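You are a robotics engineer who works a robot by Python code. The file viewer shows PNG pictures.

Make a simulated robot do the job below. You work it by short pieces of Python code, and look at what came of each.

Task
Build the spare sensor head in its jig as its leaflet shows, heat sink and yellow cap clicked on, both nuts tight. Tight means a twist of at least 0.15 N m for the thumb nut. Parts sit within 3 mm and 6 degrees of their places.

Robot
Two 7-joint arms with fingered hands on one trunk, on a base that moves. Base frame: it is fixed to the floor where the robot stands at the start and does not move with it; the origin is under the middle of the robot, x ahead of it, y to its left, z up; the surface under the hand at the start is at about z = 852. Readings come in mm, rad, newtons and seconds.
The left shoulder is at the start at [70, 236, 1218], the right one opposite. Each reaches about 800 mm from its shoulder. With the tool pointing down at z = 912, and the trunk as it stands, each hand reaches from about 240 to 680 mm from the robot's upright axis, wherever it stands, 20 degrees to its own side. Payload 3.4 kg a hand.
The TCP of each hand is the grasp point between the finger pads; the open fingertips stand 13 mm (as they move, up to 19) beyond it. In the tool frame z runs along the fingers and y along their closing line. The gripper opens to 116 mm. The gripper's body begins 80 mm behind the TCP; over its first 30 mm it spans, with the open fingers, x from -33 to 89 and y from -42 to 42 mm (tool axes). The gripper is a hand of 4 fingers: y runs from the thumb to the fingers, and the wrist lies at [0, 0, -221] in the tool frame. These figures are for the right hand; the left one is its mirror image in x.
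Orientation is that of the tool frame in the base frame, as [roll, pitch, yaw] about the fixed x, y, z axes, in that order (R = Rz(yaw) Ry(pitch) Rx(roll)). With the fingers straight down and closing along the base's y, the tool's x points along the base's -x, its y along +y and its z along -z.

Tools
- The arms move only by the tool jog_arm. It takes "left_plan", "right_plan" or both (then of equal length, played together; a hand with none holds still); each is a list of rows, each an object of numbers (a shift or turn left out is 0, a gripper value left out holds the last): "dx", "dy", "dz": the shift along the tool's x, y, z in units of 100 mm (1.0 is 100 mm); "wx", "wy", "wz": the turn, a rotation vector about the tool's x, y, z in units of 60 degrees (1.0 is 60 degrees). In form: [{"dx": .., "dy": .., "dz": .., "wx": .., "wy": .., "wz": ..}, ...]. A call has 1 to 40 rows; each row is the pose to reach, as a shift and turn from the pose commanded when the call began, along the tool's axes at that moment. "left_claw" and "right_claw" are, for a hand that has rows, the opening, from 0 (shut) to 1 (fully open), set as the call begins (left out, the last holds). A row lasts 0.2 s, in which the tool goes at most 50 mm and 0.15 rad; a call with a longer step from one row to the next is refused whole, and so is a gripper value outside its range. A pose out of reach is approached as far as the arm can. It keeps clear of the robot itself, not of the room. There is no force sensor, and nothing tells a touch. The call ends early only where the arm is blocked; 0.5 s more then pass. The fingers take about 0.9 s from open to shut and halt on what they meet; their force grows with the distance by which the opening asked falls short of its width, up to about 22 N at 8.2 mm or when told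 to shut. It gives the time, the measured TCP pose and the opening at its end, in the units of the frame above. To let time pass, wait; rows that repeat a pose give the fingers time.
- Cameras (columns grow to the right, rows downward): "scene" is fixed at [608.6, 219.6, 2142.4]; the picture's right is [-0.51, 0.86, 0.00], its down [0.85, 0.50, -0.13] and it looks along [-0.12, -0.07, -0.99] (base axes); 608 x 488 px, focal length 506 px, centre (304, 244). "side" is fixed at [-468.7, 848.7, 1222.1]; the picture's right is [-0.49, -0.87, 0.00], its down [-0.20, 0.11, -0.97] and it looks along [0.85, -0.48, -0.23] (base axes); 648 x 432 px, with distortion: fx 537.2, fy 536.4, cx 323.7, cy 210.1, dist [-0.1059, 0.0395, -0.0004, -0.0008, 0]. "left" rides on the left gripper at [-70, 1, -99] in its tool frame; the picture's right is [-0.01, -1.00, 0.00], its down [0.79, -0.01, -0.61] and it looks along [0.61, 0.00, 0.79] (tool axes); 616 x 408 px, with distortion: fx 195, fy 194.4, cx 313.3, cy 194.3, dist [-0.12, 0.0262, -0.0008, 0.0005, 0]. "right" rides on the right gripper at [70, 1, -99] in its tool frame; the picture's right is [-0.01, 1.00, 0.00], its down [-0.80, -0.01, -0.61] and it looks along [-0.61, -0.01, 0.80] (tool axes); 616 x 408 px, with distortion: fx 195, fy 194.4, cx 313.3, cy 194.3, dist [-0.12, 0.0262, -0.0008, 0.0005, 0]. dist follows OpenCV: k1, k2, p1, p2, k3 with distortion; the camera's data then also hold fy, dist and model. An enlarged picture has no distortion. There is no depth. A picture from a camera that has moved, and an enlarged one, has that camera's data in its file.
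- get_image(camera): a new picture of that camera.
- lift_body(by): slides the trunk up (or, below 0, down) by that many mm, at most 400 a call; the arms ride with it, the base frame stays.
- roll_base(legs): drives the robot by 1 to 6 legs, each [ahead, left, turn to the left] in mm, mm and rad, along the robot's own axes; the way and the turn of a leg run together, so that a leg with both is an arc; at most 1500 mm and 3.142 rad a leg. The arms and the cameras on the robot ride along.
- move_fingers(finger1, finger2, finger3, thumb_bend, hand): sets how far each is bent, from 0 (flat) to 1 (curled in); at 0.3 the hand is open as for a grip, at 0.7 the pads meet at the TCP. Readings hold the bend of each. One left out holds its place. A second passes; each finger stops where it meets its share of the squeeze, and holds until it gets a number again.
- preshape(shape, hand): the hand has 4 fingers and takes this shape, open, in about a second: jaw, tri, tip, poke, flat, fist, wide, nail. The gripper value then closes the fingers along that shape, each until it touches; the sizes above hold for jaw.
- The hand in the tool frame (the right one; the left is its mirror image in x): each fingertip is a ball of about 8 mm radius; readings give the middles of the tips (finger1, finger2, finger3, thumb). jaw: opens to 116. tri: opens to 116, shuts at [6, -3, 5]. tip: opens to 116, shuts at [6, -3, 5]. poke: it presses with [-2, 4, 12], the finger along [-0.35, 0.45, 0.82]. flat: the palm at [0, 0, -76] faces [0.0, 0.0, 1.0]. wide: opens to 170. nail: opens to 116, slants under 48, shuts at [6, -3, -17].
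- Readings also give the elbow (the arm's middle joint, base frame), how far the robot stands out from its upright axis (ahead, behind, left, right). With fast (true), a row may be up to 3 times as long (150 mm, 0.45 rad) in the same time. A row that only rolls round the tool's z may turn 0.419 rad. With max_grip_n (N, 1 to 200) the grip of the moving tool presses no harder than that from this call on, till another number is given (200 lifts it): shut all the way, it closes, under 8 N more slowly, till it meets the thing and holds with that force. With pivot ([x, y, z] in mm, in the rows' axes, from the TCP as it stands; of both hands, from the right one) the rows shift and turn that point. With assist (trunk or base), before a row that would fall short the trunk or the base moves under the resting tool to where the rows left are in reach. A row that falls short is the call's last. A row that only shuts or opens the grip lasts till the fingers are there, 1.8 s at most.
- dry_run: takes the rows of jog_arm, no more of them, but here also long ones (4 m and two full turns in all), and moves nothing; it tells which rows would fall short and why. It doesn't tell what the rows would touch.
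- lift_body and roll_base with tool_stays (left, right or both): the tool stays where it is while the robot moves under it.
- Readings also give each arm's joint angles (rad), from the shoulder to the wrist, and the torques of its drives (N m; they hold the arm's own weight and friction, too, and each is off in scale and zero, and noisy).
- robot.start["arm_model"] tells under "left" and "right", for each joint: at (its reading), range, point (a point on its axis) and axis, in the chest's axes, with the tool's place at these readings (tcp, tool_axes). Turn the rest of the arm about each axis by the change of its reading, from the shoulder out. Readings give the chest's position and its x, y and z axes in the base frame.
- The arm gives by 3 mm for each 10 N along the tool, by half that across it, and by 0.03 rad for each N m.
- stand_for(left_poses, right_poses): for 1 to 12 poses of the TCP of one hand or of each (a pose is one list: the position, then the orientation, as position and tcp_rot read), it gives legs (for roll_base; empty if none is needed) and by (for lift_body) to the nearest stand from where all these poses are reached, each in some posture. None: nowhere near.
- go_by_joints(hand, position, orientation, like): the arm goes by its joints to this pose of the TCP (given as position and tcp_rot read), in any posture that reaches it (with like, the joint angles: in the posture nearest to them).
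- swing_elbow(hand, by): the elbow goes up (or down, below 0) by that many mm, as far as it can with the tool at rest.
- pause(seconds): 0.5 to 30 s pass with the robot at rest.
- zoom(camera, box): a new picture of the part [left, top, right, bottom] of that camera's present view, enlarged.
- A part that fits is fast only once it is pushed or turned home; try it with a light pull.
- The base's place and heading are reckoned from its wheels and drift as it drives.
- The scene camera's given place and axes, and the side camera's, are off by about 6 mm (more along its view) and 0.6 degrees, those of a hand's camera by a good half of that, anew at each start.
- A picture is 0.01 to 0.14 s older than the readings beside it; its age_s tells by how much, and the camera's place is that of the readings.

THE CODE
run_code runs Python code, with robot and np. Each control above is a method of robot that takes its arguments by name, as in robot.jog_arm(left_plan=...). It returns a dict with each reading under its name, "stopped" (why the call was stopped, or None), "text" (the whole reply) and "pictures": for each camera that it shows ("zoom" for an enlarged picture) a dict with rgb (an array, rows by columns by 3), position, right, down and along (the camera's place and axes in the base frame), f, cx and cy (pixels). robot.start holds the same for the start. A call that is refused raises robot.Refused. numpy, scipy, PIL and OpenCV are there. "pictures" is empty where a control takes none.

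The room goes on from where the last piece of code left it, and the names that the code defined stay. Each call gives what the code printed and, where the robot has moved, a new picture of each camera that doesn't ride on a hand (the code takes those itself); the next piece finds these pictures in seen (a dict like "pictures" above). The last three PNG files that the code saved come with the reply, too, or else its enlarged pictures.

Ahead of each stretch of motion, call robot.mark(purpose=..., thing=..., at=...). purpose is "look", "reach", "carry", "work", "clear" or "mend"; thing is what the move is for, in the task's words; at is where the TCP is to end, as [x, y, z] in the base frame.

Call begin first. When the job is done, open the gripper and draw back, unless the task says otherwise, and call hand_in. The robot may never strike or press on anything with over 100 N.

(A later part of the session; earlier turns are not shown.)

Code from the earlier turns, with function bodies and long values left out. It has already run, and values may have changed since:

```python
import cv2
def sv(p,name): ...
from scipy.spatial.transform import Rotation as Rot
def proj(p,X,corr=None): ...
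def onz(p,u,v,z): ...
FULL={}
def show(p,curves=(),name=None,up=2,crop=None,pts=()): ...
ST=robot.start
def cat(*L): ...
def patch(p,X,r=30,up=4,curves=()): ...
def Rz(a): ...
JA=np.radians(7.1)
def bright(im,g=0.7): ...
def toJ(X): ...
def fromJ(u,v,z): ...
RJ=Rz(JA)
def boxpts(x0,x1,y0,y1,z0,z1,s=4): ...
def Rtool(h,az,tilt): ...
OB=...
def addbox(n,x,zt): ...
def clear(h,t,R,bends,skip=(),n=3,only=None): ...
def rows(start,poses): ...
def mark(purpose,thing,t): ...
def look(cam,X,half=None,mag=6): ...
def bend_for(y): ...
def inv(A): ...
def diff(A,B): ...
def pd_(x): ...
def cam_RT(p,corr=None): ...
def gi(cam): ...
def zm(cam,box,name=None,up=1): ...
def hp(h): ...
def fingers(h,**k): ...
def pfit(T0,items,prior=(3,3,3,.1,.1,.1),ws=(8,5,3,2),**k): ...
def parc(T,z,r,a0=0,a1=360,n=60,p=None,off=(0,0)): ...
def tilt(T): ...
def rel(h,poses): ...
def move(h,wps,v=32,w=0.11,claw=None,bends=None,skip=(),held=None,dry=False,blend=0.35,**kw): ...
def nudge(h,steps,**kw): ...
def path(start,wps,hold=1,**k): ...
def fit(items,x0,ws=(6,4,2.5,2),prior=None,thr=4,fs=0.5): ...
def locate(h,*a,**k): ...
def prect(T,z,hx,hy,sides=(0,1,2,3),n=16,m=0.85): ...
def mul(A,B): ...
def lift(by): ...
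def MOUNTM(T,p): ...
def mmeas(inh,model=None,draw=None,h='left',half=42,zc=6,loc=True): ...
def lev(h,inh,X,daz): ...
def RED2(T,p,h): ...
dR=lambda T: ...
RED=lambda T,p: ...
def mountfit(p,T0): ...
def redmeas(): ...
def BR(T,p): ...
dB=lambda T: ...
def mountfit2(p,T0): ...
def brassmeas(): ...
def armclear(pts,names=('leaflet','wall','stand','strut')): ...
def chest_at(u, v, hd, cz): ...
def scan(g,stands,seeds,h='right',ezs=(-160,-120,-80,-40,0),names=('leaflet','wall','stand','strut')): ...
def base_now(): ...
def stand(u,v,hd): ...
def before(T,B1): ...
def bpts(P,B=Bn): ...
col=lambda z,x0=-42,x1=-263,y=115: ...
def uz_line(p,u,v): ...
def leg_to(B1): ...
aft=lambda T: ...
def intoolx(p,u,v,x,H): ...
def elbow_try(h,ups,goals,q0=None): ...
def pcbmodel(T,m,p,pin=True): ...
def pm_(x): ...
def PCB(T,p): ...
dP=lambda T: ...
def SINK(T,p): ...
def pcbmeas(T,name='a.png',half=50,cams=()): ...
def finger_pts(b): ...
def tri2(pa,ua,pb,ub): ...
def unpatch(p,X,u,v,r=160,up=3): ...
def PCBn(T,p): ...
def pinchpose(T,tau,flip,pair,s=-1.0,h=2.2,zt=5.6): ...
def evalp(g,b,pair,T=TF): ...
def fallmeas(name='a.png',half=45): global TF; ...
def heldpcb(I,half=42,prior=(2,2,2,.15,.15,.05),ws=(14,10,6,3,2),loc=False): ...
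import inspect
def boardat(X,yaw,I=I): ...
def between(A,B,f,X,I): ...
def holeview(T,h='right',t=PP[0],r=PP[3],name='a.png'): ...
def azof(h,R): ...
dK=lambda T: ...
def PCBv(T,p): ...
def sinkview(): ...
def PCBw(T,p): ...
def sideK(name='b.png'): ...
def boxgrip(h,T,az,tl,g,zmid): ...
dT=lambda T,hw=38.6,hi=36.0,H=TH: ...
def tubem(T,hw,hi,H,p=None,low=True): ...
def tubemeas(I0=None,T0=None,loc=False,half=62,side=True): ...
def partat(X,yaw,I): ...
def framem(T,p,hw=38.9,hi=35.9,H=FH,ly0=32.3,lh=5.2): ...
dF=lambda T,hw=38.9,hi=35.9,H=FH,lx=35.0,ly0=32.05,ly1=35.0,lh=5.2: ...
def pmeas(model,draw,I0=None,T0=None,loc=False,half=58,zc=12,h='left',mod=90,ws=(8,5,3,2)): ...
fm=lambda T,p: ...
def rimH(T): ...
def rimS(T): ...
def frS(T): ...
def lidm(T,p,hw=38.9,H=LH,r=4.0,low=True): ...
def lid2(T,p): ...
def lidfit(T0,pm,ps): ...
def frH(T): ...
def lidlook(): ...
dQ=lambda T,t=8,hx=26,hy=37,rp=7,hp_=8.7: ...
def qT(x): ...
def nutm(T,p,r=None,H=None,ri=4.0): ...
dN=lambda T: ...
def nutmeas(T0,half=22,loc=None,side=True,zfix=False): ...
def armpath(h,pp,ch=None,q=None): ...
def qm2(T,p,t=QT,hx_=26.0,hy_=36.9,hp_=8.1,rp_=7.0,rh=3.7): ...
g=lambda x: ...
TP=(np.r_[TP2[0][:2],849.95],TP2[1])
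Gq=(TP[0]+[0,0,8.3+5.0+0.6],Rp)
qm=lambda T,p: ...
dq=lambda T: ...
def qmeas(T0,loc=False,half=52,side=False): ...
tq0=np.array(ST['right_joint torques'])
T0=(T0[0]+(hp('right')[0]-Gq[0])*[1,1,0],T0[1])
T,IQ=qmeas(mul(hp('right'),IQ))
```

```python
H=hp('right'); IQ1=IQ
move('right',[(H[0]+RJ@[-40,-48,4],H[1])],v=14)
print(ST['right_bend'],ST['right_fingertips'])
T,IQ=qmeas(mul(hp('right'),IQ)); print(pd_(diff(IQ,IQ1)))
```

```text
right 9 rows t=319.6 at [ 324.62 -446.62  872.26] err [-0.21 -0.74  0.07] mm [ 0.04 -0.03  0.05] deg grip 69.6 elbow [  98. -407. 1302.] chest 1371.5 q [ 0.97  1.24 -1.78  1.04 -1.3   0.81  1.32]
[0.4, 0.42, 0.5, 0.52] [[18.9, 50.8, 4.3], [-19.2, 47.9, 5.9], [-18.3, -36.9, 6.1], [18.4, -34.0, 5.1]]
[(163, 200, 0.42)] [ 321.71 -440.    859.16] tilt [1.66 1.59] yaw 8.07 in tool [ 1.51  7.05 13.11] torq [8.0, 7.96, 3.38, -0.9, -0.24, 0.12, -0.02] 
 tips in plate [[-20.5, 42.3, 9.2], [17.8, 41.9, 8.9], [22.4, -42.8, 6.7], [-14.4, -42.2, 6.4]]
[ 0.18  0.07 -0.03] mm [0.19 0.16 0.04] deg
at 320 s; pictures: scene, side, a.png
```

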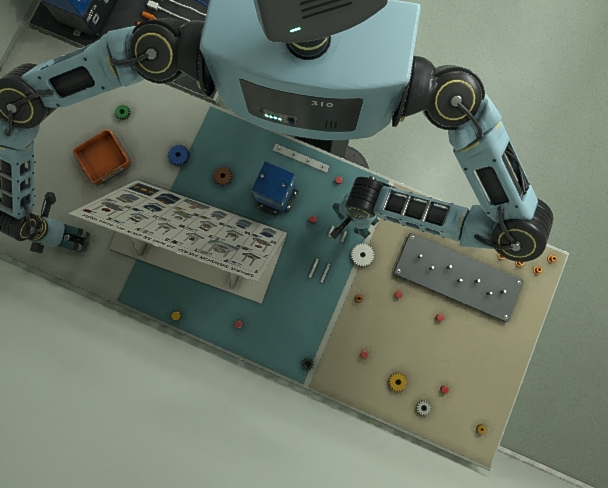

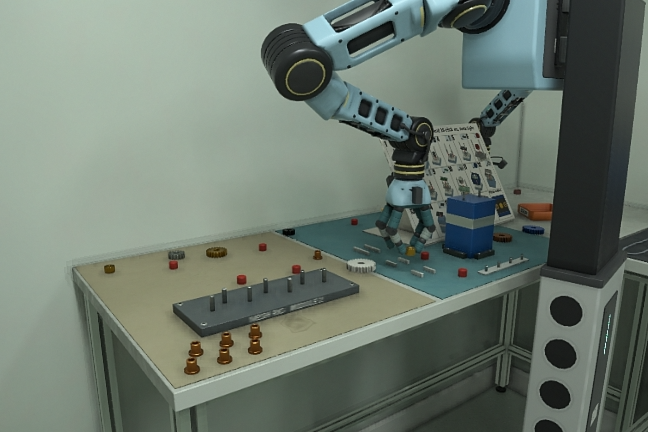

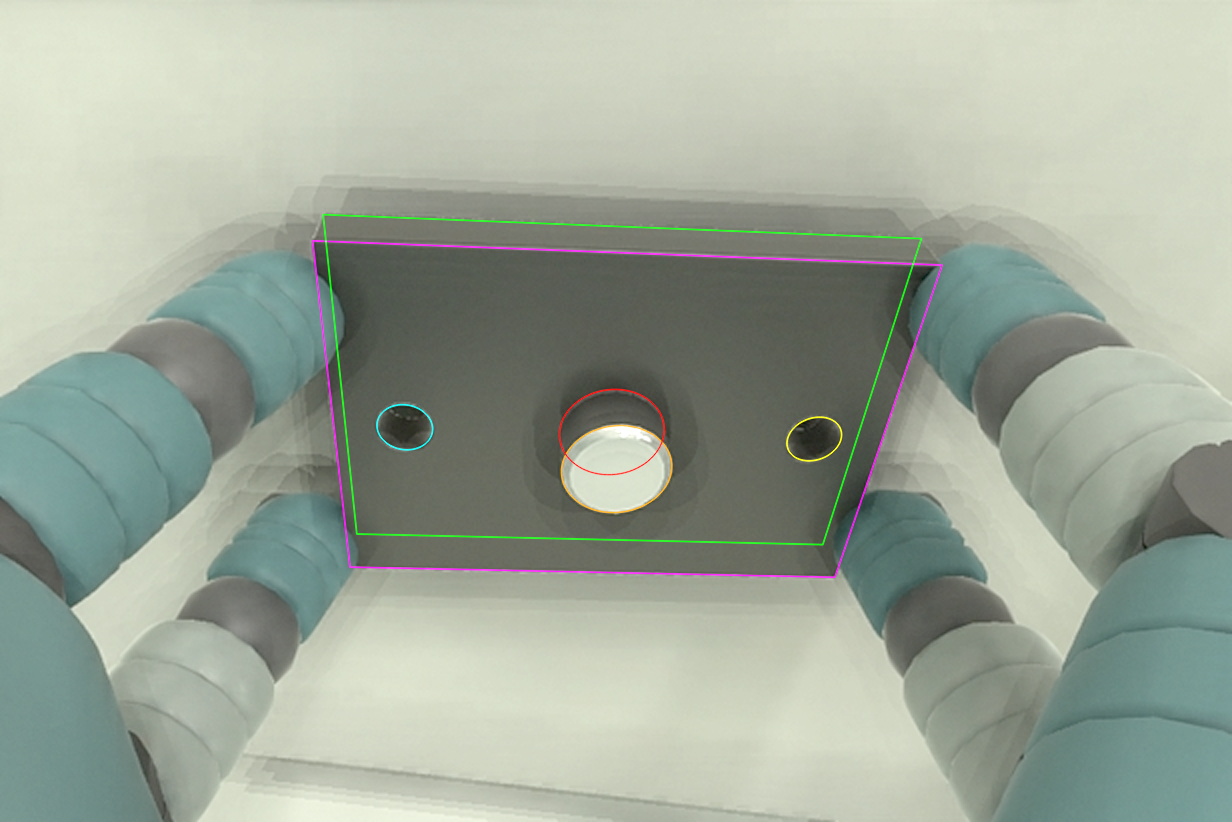

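```python
lift(60)
T,IQ=qmeas(mul(hp('right'),IQ)); print(pd_(diff(IQ,IQ1)))
qp=boxpts(-26,26,-37,37,0,7.4)[:,:3]; heldQ=IQ[0]+qp@IQ[1].T; del OB['plate']
HR=hp('right'); print(toJ(HR[0]))
wq=[partat(fromJ(205,-472,945),40,IQ),partat(fromJ(88,-440,950),75,IQ),partat(fromJ(80,-290,950),115,IQ),partat(fromJ(55,-140,985),155,IQ),partat(fromJ(14,-60,1007),175,IQ),partat(fromJ(-.7,.6,1003),180,IQ)]
pp=move('right',wq,v=34,w=0.12,bends=[.4,.42,.5,.52],held=heldQ,dry=True); print(armpath('right',pp))
```

```text
chest 1430.2 t 320.9
[(171, 200, 0.44)] [ 321.51 -439.87  918.19] tilt [1.68 1.78] yaw 8.03 in tool [ 1.64  7.02 13.03] torq [8.13, 7.58, 3.26, -0.89, -0.17, -0.04, -0.04] 
 tips in plate [[-20.4, 42.3, 9.3], [17.8, 41.9, 8.9], [22.6, -42.7, 6.4], [-14.2, -42.2, 6.3]]
[ 0.31  0.04 -0.11] mm [0.34 0.09 0.11] deg
[ 324.58 -446.43  931.21]
clear [(6.5, 'rodR', 25, [-19.0, -37.0, 5.0]), (7.0, 'held:rodL', 29), (7.0, 'held:rodR', 29), (12.9, 'rodL', 28, [19.0, -34.0, 5.0])]
31 every row is in reach [ 0.83  0.51 -1.85  2.32 -2.43  1.6   0.5 ] 0.0 elbow [ 152. -252. 1253.]
((76, 'wall', 0), array([ 0.83,  0.51, -1.85,  2.32, -2.43,  1.6 ,  0.5 ]), array([ 152., -252., 1253.]))
at 321 s; pictures: scene, side, a.png
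```

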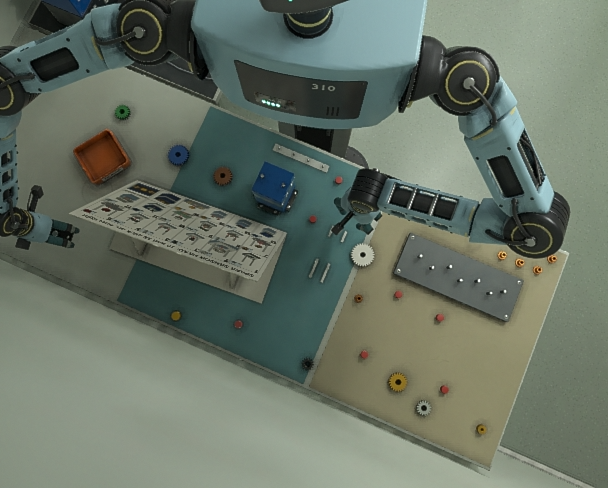

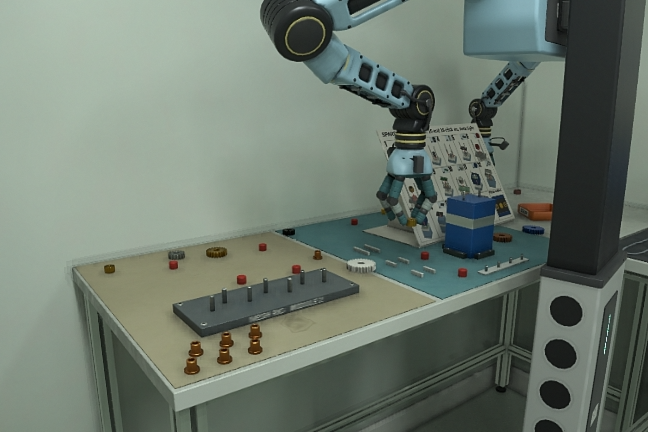

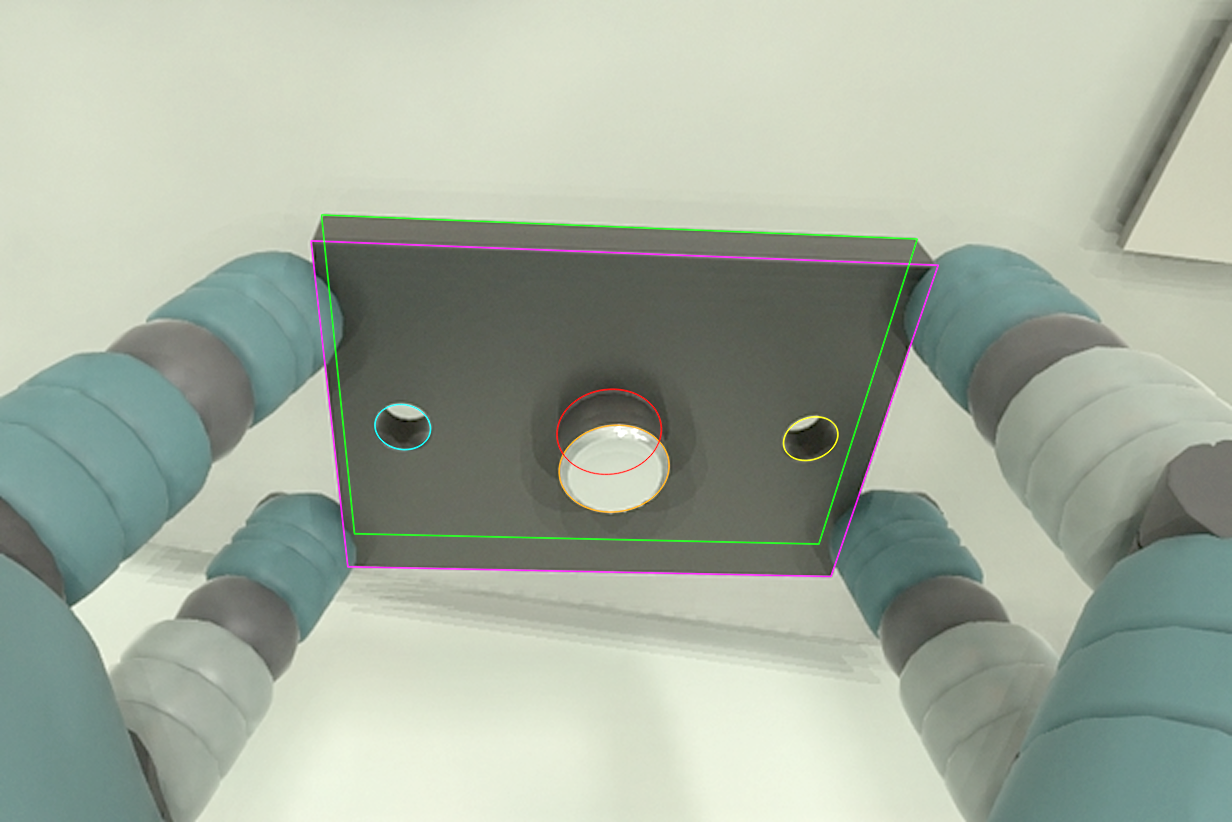

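```python
wq[-2]=partat(fromJ(14,-60,1010),175,IQ); wq[-1]=partat(fromJ(-.7,.6,1003.5),180,IQ)
mark('carry','black top plate',partat(fromJ(-.7,.6,976.3),180,IQ)[0])
move('right',wq,v=34,w=0.12)
locate('right',look('right',fromJ(0,0,865),half=75))
T,IQ=qmeas(mul(hp('right'),IQ),side=True); print(pd_(diff(IQ,IQ1)))
```

```text
right 31 rows t=328.1 at [  -1.21    9.21 1015.13] err [ 0.86  1.29 -1.9 ] mm [-0.13 -0.04 -0.13] deg grip 38.0 elbow [ 151. -252. 1252.] chest 1431.1 q [ 0.82  0.51 -1.85  2.32 -2.44  1.6   0.5 ]
locate right [('jf_l', 0.2), ('jf_r', 0.2)] shift [-0.69 -0.41  0.24] mm [-0.02  0.02 -0.1 ] deg
[(45, 200, 0.54)] [  -0.15    0.65 1005.24] tilt [-3.14 -4.05] yaw -2.19 in tool [ 1.64  8.04 10.31] torq [5.69, 0.97, 3.18, 4.89, -0.1, 0.0, -0.11] 
 tips in plate [[-20.2, 25.4, 5.5], [18.0, 22.7, 7.8], [23.6, -36.3, 2.2], [-15.3, -27.1, 5.6]]
[ 0.32  1.06 -2.83] mm [4.48 3.44 1.87] deg
at 328 s; pictures: scene, side, a.png, b.png
```

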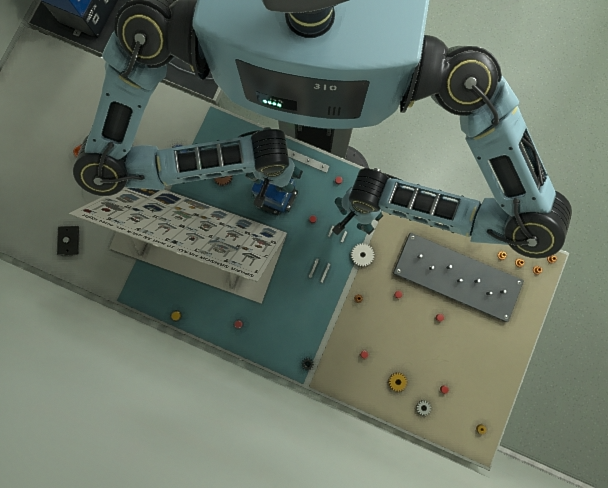

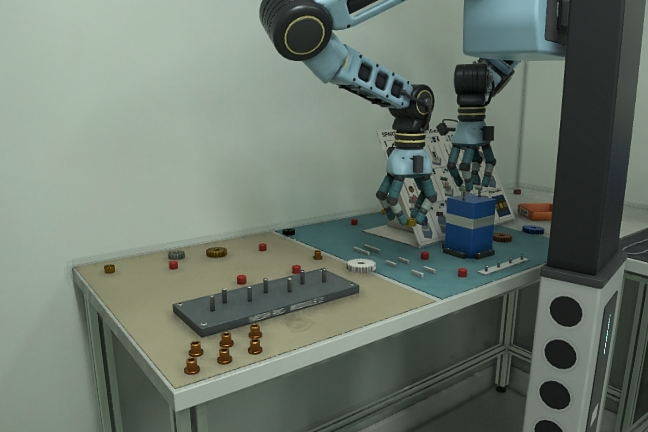

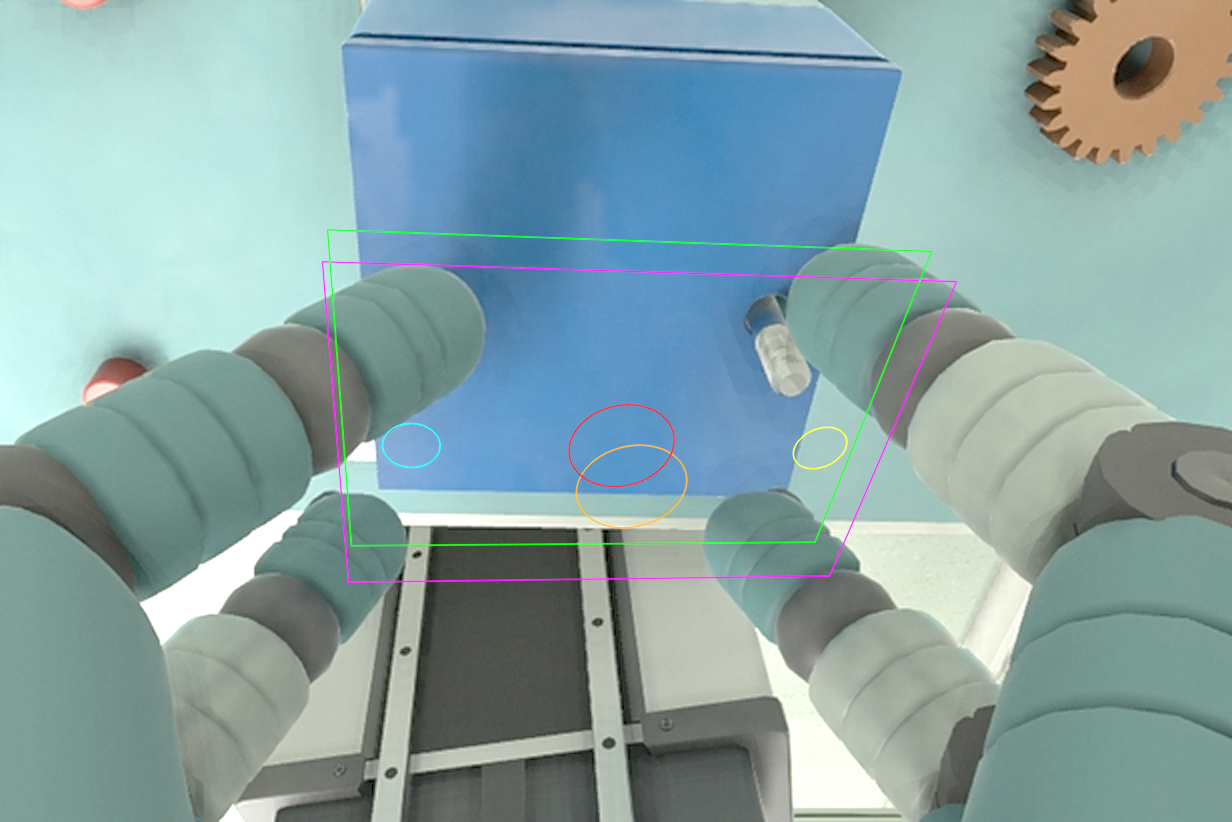

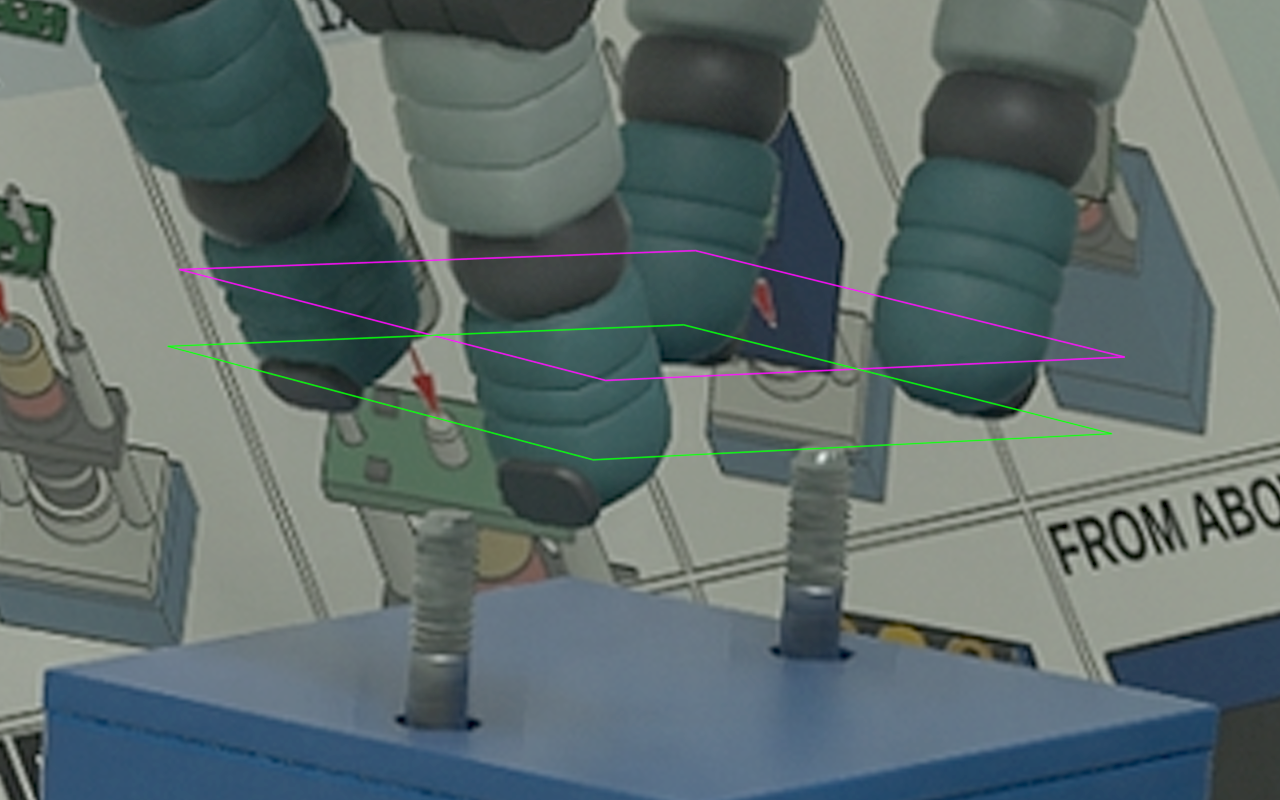

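```python
f=gi('scene'); X=onz(f,68,241,857); print(toJ(X))
p=look('scene',X,half=40); im=patch(p,X,r=150,up=3).astype(float); sv(np.clip((im/255)**0.5*300,0,255).astype(np.uint8),'a.png')
p2=zm('scene',[0,130,170,300]); sv(bright(cv2.resize(p2['rgb'],None,fx=2,fy=2,interpolation=cv2.INTER_CUBIC)),'b.png')
print(ST['right_bend'],ST['right_fingertips'])
```

```text
[ 329.45 -442.64  857.  ]
[0.5, 0.55, 0.55, 0.6] [[18.8, 35.8, 5.8], [-19.0, 29.4, 6.5], [-18.6, -30.1, 6.3], [18.8, -16.7, 0.6]]
at 328 s; pictures: a.png, b.png
```

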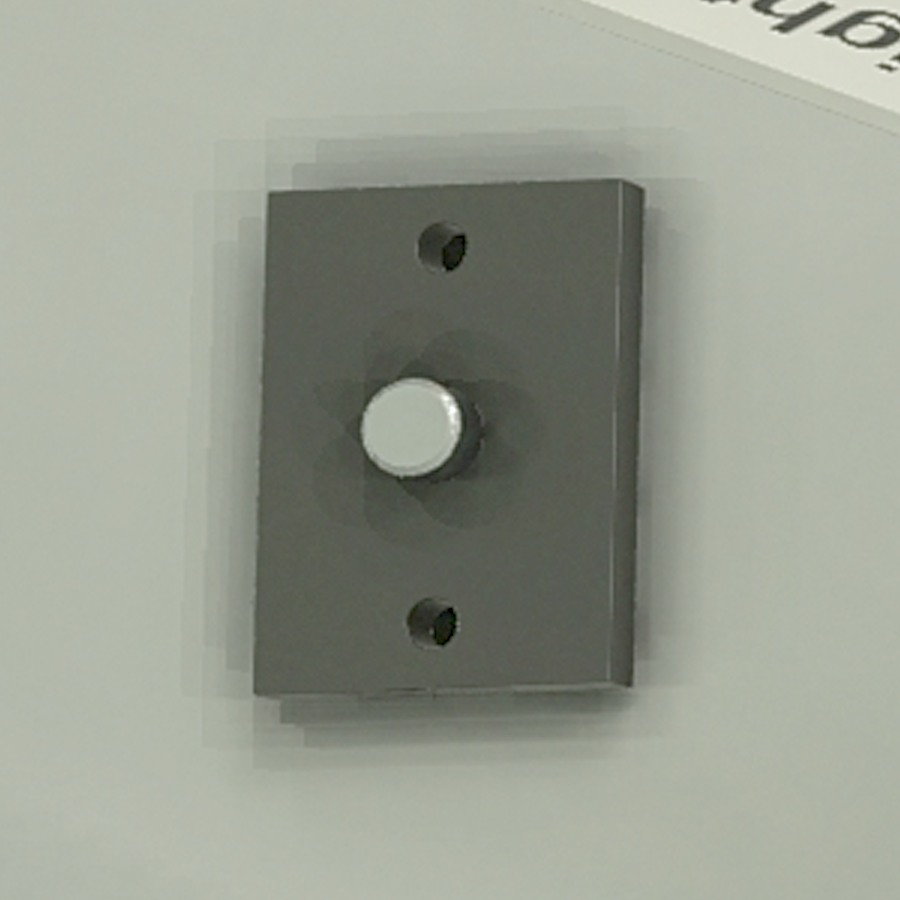

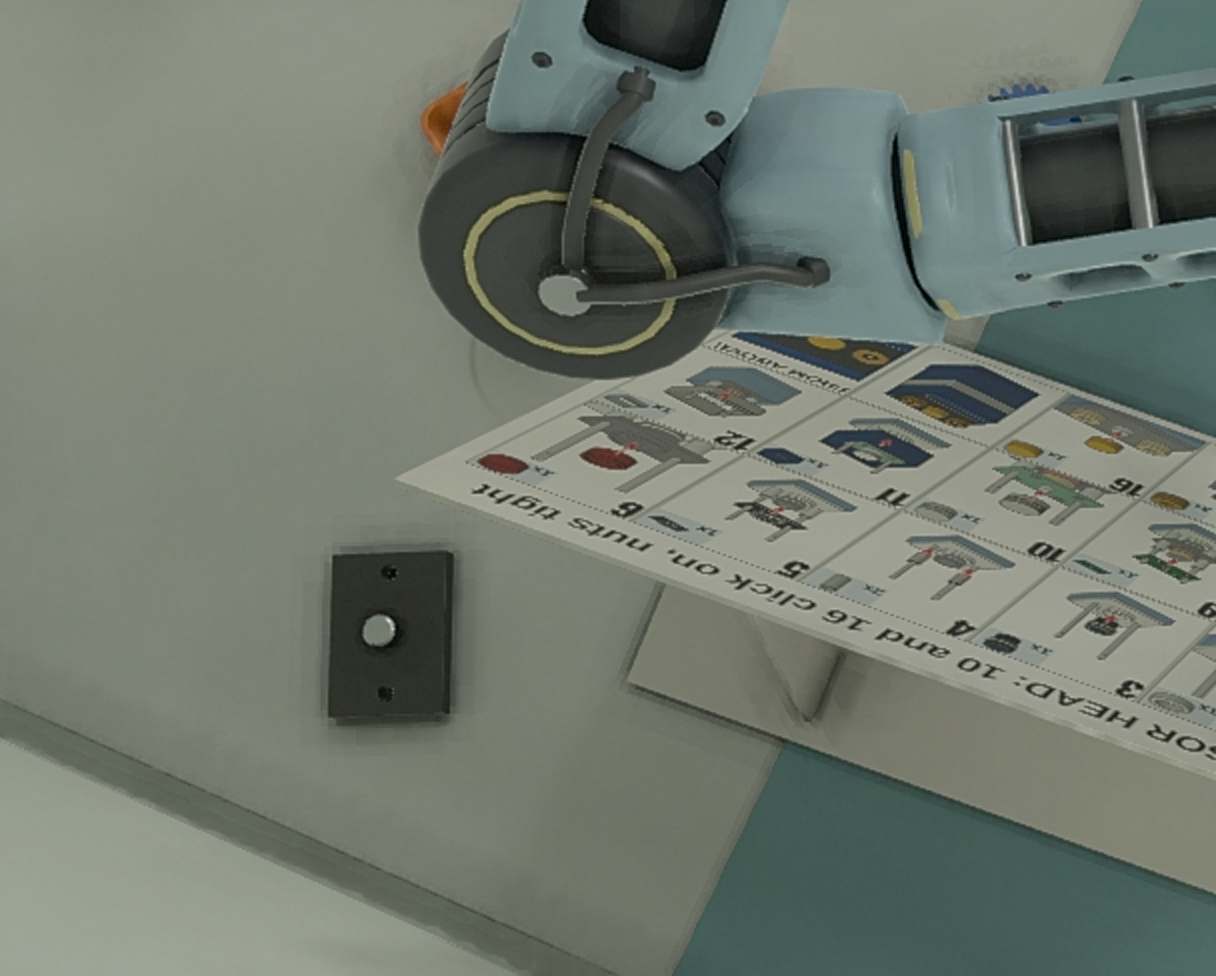

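```python
def qm3(x):
    T=(np.array([x[0],x[1],850.4]),Rz(x[2]))
    return cat(prect(T,7.4,25.9,36.9,n=24),parc(T,7.4,3.7,off=(0,27.5),n=20),parc(T,7.4,3.7,off=(0,-27.5),n=20),parc(T,15.5,7,n=40))
A_=onz(p,*(np.array(proj(p,X))+(np.array([442,247])-450)/3),857.8); B_=onz(p,*(np.array(proj(p,X))+(np.array([433,623])-450)/3),857.8)
d=B_-A_; x0=np.r_[((A_+B_)/2)[:2],np.arctan2(d[1],d[0])-np.pi/2]
xq=fit([(p,qm3)],x0,ws=(3,2,1.5),thr=1.5); TP=(np.array([xq[0],xq[1],849.95])+RJ@[-.3,2.0,0],Rz(xq[2])); ay=np.degrees(xq[2]-JA)+90
print(fit.info,toJ(TP[0]),'long axis az',ay)
f=gi('scene'); print('leaflet top right corner',toJ(onz(p2,199,240,1117)))
addbox('plate',[xq[0],xq[1],0,xq[2],26,37],857.5)
def stage(th,yB=-6.0,zB=9.6,T=None):
    T=T or TP; R=Rtool('right',np.degrees(np.arctan2(T[1][1,1],T[1][0,1])-JA)+180,th); return T[0]+T[1]@[0,yB,zB]-R@[-19,0,5.2],R
S0=stage(-2,zB=10.7); S1=stage(24,zB=10.4)
for S in (S0,S1): print(toJ(S[0]),clear('right',*S,[bend_for(40)]*4,skip=('table','plate')))
HR=hp('right'); pre=(stage(-2,zB=10.7)[0]+[0,0,40+50],S0[1])
wb=[(fromJ(55,-140,1002),Rtool('right',170,0)),(fromJ(80,-290,965),Rtool('right',170,0)),(fromJ(88,-440,965),Rtool('right',180,0)),(fromJ(220,-475,960),Rtool('right',195,0)),pre]
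wb=[(HR[0]+RJ@[8,-70,3],HR[1])]+wb
pp=move('right',wb,v=38,w=0.12,bends=[bend_for(40)]*4,dry=True); print(armpath('right',pp))
```

```text
[(162, 176, 0.31)] [ 327.91 -442.78  849.95] long axis az 25.570218966414174
leaflet top right corner [ 261.64 -338.16 1117.  ]
Traceback (most recent call last):
  File "code26", line 43, in <lambda>
    'stand':lambda P:d_box(P,(onz(S0,263,303,853)+LC['BR'])/2*[1,1,0]+[0,0,853],Rz(np.arctan2(e1[0],-e1[1])),np.array([96,211,3])),
                              ~~~^^^^^^^^^^^^^^^^
  File "code10", line 31, in onz
    o,d=ray(p,u,v); return o+d*(z-o[2])/d[2]
        ~~~^^^^^^^
  File "code10", line 26, in ray
    R,o=cam_RT(p)
        ~~~~~~^^^
  File "code32", line 15, in cam_RT
    if 'H' in p:
       ^^^^^^^^
ValueError: The truth value of an array with more than one element is ambiguous. Use a.any() or a.all()
at 328 s; pictures: none, as the robot has not moved
```

```python
users=[n for n,v in list(globals().items()) if inspect.isfunction(v) and ('S1' in v.__code__.co_names)]+[k for k,v in OB.items() if 'S1' in v.__code__.co_names]; print(users)
S0=dict(robot.start['pictures']['scene']); S0['cam']='scene'; S1=dict(robot.start['pictures']['side']); S1['cam']='side'
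print(toJ(onz(S0,263,303,853)))
Ga=stage(-2,zB=10.7); Gb=stage(24,zB=10.4)
for G in (Ga,Gb): print(toJ(G[0]),clear('right',*G,[bend_for(40)]*4,skip=('table','plate')))
HR=hp('right'); pre=(Ga[0]+[0,0,40+50],Ga[1])
wb=[(HR[0]+RJ@[8,-70,3],HR[1]),(fromJ(55,-140,1002),Rtool('right',170,0)),(fromJ(80,-290,965),Rtool('right',170,0)),(fromJ(88,-440,965),Rtool('right',180,0)),(fromJ(220,-475,960),Rtool('right',195,0)),pre]
pp=move('right',wb,v=38,w=0.12,bends=[bend_for(40)]*4,dry=True); print(armpath('right',pp))
```

```text
[]
[273.58  85.97 853.  ]
[ 339.79 -437.09  865.18] [(12.8, 'wall', [89.0, 12.0, -126.0]), (57.0, 'stand', [19.0, -45.0, -14.0]), (64.6, 'leaflet', [0.0, 0.0, -221.0])]
[ 336.25 -438.79  872.83] [(61.0, 'wall', [89.0, 12.0, -92.0]), (61.9, 'stand', [19.0, -42.0, -1.0]), (75.3, 'leaflet', [0.0, 0.0, -221.0])]
clear [(7.5, 'rodR', 3, [-19.0, -40.0, 5.0]), (11.6, 'rodL', 1, [19.0, -40.0, 5.0]), (12.8, 'wall', 22, [89.0, 12.0, -126.0]), (23.9, 'tubeJ', 3, [19.0, -40.0, 5.0])]
24 right hand would fall short: row 5, 6 (row 5: joint 4 at its end (1 is at the shoulder); short by 24.0 mm and 0.07 rad; another posture of the arm reaches the last pose; with assist the robot looks for a place from which the rows are in reach) [ 0.95  1.22 -1.64  1.03 -1.42  0.94 -2.01] 10.6 elbow [ 104. -405. 1359.]
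((50, 'wall', 22), array([ 0.95,  1.22, -1.64,  1.03, -1.42,  0.94, -2.01]), array([ 104., -405., 1359.]))
at 328 s; pictures: scene, side
```

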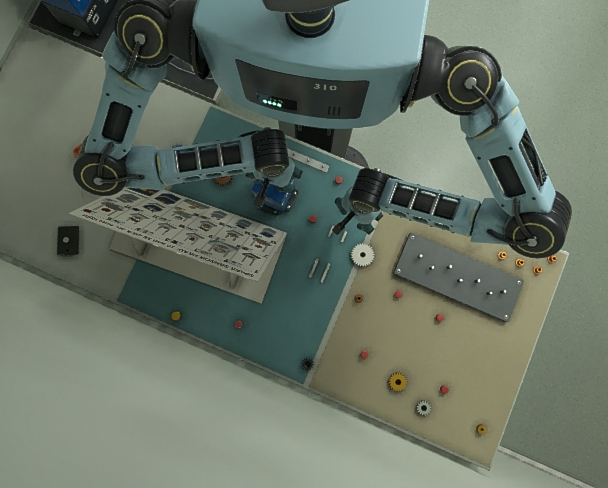

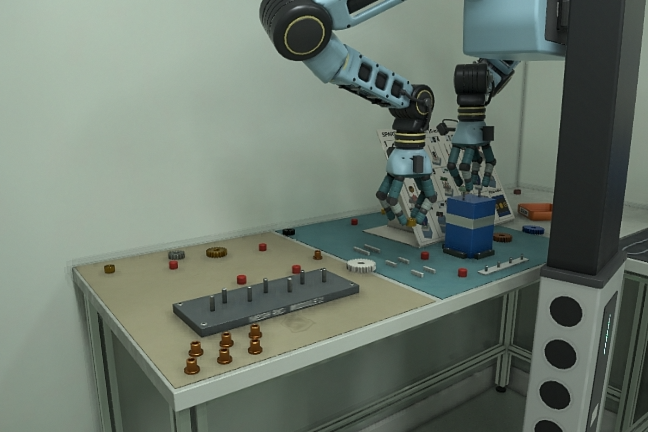

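```python
wb=[(fromJ(50,-45,1017),HR[1]),(fromJ(88,-150,982),Rtool('right',172,0)),(fromJ(82,-290,960),Rtool('right',172,0)),(fromJ(90,-445,962),Rtool('right',182,0)),(fromJ(220,-480,958),Rtool('right',198,0)),pre]
pp=move('right',wb,v=38,w=0.12,bends=[bend_for(40)]*4,dry=True); print(armpath('right',pp))
# later carry with the expected in-hand pose
phi=np.radians(13); piv=TP[0]+TP[1]@[0,-36.9,0]; Rt=Rot.from_rotvec(TP[1][:,0]*phi).as_matrix()@TP[1]; Tt=(piv+Rt@[0,36.9,0],Rt); IQe=mul(inv(Gb),Tt); print(((Gb[0]+Gb[1]@[-19,0,5.2]-Tt[0])@Tt[1]).round(1),((Gb[0]+Gb[1]@[19,0,5.2]-Tt[0])@Tt[1]).round(1))
y0=ay-90
wq=[partat(fromJ(215,-480,945),y0-30,IQe),partat(fromJ(92,-440,950),y0-65,IQe),partat(fromJ(80,-290,950),-165,IQe),partat(fromJ(60,-140,985),-178,IQe),partat(fromJ(20,-65,1014),-180,IQe),partat(fromJ(-.7,.6,1006),-180,IQe)]
pp=path(HR,wb+[(Gb[0]+[0,0,50],Gb[1])]+wq,v=70,w=0.2); q,C=rel('right',pp); print(len(pp),robot.dry_run(right_plan=rows(C,q))['text'].split('\n')[0][:300])
```

```text
clear [(6.7, 'rodL', 1, [-19.0, -40.0, 5.0]), (12.8, 'wall', 22, [89.0, 12.0, -126.0]), (13.5, 'rodR', 0, [-19.0, 40.0, 5.0]), (16.2, 'tubeJ', 4, [-19.0, -40.0, 5.0])]
24 every row is in reach [ 0.93  1.22 -1.61  1.03 -1.43  0.95 -2.01] 0.0 elbow [ 103. -405. 1358.]
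((50, 'wall', 22), array([ 0.93,  1.22, -1.61,  1.03, -1.43,  0.95, -2.01]), array([ 103., -405., 1358.]))
[ 0.  -4.5  3.2] [ 0.  32.8 10.4]
31 every row is in reach
at 328 s; pictures: scene, side
```

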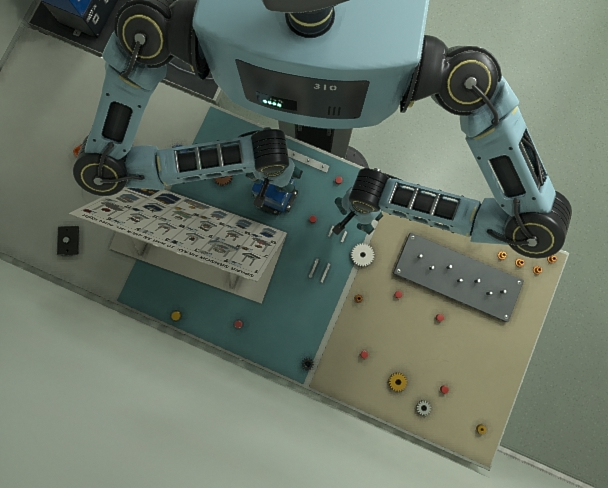

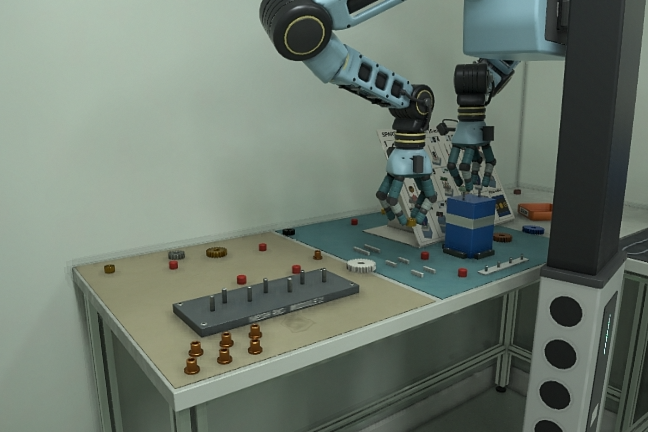

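```python
mark('mend','black top plate',Ga[0])
b=float(bend_for(40)); fingers('right',finger1=b,finger2=b,finger3=b,thumb_bend=b)
wb[0]=(fromJ(50,-45,1019),HR[1]); wb[-1]=(pre[0]+RJ@[-10,0,0],pre[1])
move('right',wb,v=38,w=0.12)
lift(-50)
T,IQ=qmeas(TP,half=44); print(toJ(hp('right')[0]),toJ(ST['right_elbow']))
f=FULL['right']; cur=[np.array([fromJ(423,v,850) for v in range(-700,-200,10)]),np.array([fromJ(442,v,850) for v in range(-700,-200,10)])]
sv(bright(show(f,cur)),'b.png')
p=look('scene',fromJ(420,-420,960),half=70); sv(bright(show(p,[np.array([fromJ(442,v,z) for v in (-520,-320)]) for z in (850,960)])),'c.png')
```

```text
t 329.0 bend [0.48, 0.48, 0.48, 0.48] tips [[19.2, 39.2, 4.7], [-18.7, 38.9, 5.2], [-19.0, -40.5, 5.6], [19.8, -40.2, 4.0]] w 65.0
right 24 rows t=334.7 at [ 329.54 -437.94  956.19] err [ 0.04 -0.75  0.47] mm [-0.04 -0.07 -0.25] deg grip 65.1 elbow [  97. -414. 1367.] chest 1430.0 q [ 0.95  1.28 -1.64  1.11 -1.43  0.92 -1.98]
chest 1380.8 t 336.0
[(163, 200, 0.46)] [ 330.18 -440.81  851.04] tilt [ 0.19 -1.27] yaw -64.30 in tool [ 1.2   3.37 55.3 ] torq [6.95, 7.35, 3.93, -0.37, -0.06, -0.05, -0.11] 
 tips in plate [[34.8, 19.8, 50.6], [34.6, -17.7, 51.7], [-45.1, -17.9, 49.5], [-44.6, 20.9, 49.5]]
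[ 329.3  -437.45  906.35] [  92.35 -413.49 1315.2 ]
at 336 s; pictures: scene, side, a.png, b.png, c.png
```

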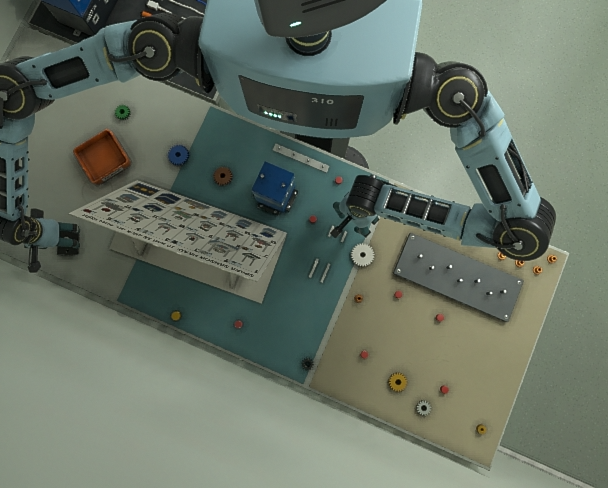

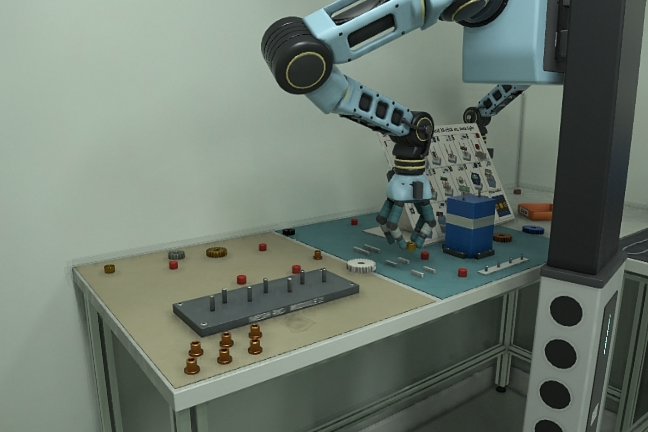

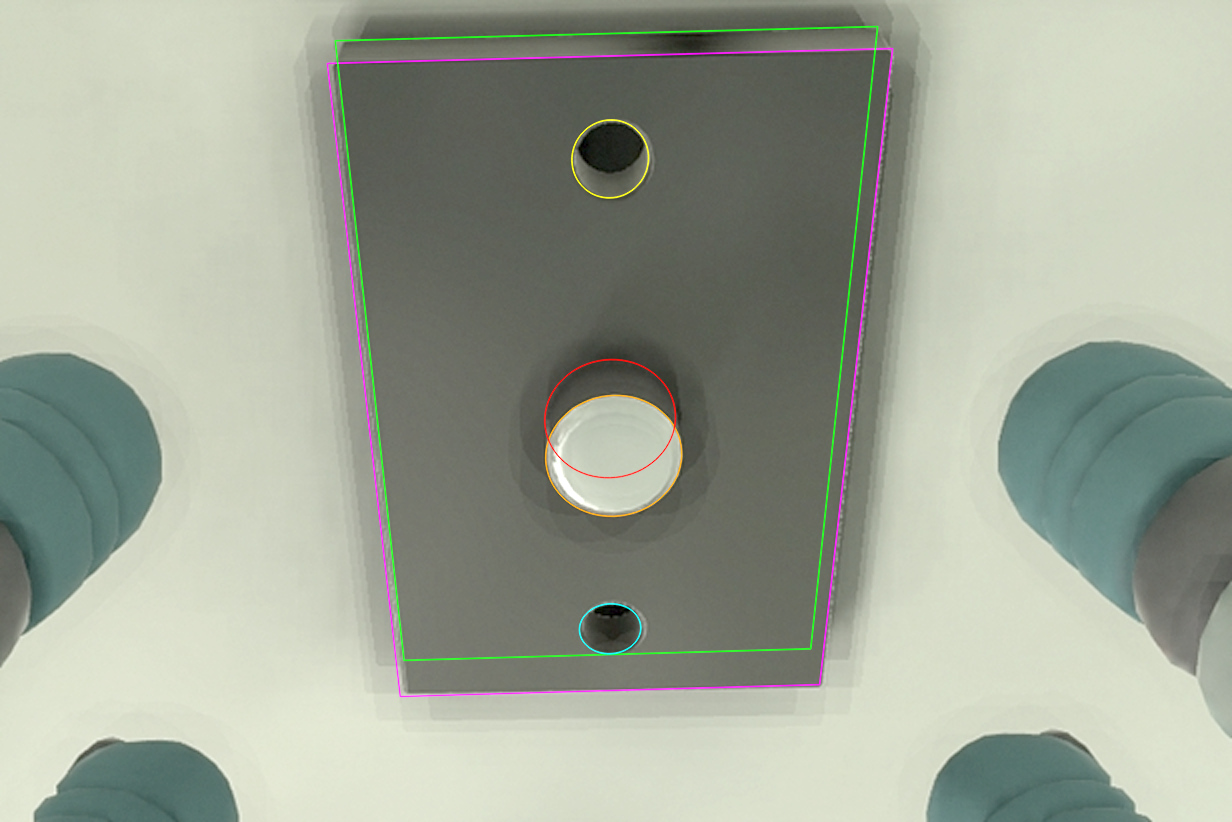

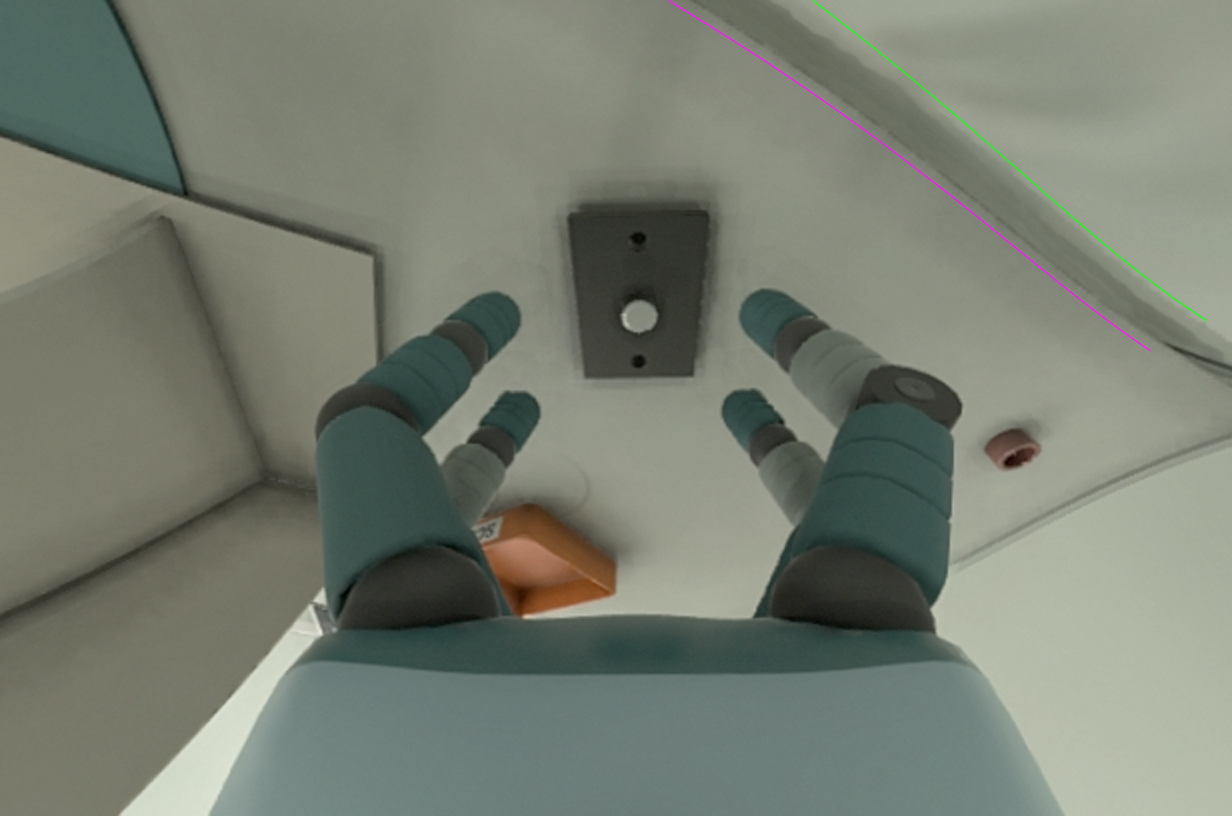

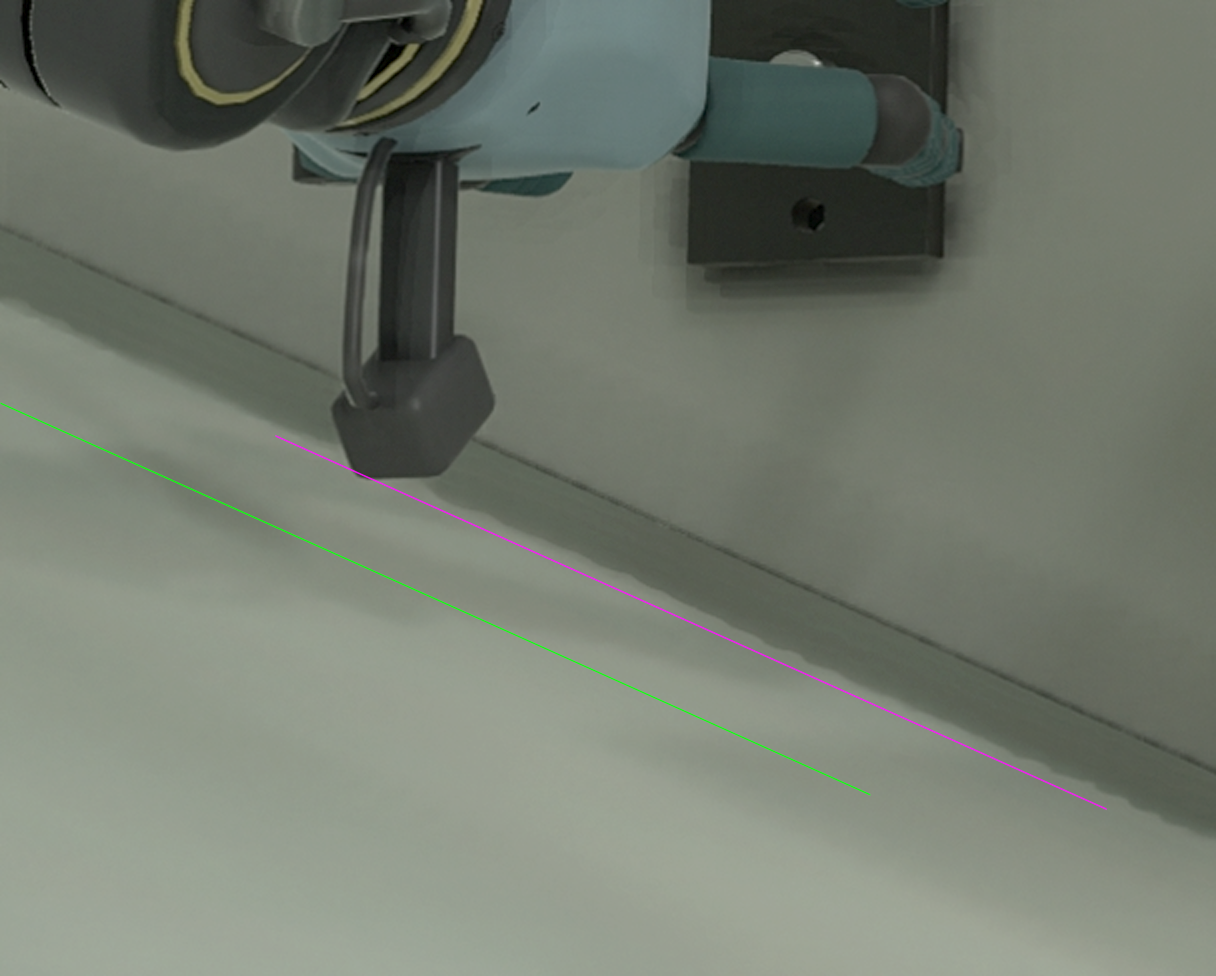

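```python
def qm2(T,p,t=7.4,hx_=25.8,hy_=36.8,hp_=8.05,rp_=7.0,rh=3.6):
    o=T[1].T@(cam_RT(p)[1]-T[0]); L=[prect(T,t,hx_,hy_,n=24),parc(T,t,rh,off=(0,27.5),n=20),parc(T,t,rh,off=(0,-27.5),n=20),parc(T,t+hp_,rp_,n=40)]
    for s,v in ((0,o[0]-hx_),(1,o[1]-hy_),(2,-o[0]-hx_),(3,-o[1]-hy_)):
        if v>15: L.append(prect(T,0,hx_,hy_,sides=(s,),n=24))
    return cat(*L)
qm=lambda T,p:qm2(T,p)
pm=qmeas.P; Tq=pfit((T[0]+RJ@[-.2,-.4,-.5],TP[1]),[(pm,lambda T:qm(T,pm))],prior=(3,3,3,.001,.001,.1),ws=(6,4,3,2),thr=1.5); print(fit.info,toJ(Tq[0]),tilt(Tq))
TP=Tq; Ga=stage(0,yB=-7.5,zB=9.9); print(clear('right',*Ga,[bend_for(40)]*4,skip=('table','plate')),armpath('right',path(hp('right'),[Ga],v=16)))
move('right',[Ga],v=16)
T,IQ=qmeas(TP,half=48)
```

```text
[(170, 200, 0.5)] [ 329.85 -441.41  850.03] [0.02 0.01]
[(16.5, 'wall', [89.0, 12.0, -126.0]), (56.7, 'stand', [19.0, -45.0, -14.0]), (62.6, 'leaflet', [0.0, 0.0, -221.0])] ((44, 'leaflet', 5), array([ 0.85,  1.12, -1.6 ,  0.89, -1.35,  0.85, -2.09]), array([ 112., -392., 1283.]))
right 7 rows t=337.6 at [ 340.86 -436.3   865.24] err [0.57 0.26 0.34] mm [-0.18  0.05 -0.11] deg grip 65.1 elbow [ 112. -392. 1285.] chest 1380.8 q [ 0.84  1.13 -1.59  0.89 -1.35  0.85 -2.1 ]
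[(168, 200, 0.42)] [ 330.94 -441.42  850.93] tilt [-0.3   0.03] yaw -64.38 in tool [-11.12   0.26  14.35] torq [7.43, 7.74, 3.54, -0.81, -0.19, -0.04, -0.06] 
 tips in plate [[38.8, 30.5, 9.4], [39.0, -7.0, 9.3], [-40.7, -8.0, 8.9], [-40.6, 30.8, 10.2]]
at 338 s; pictures: scene, side, a.png
```

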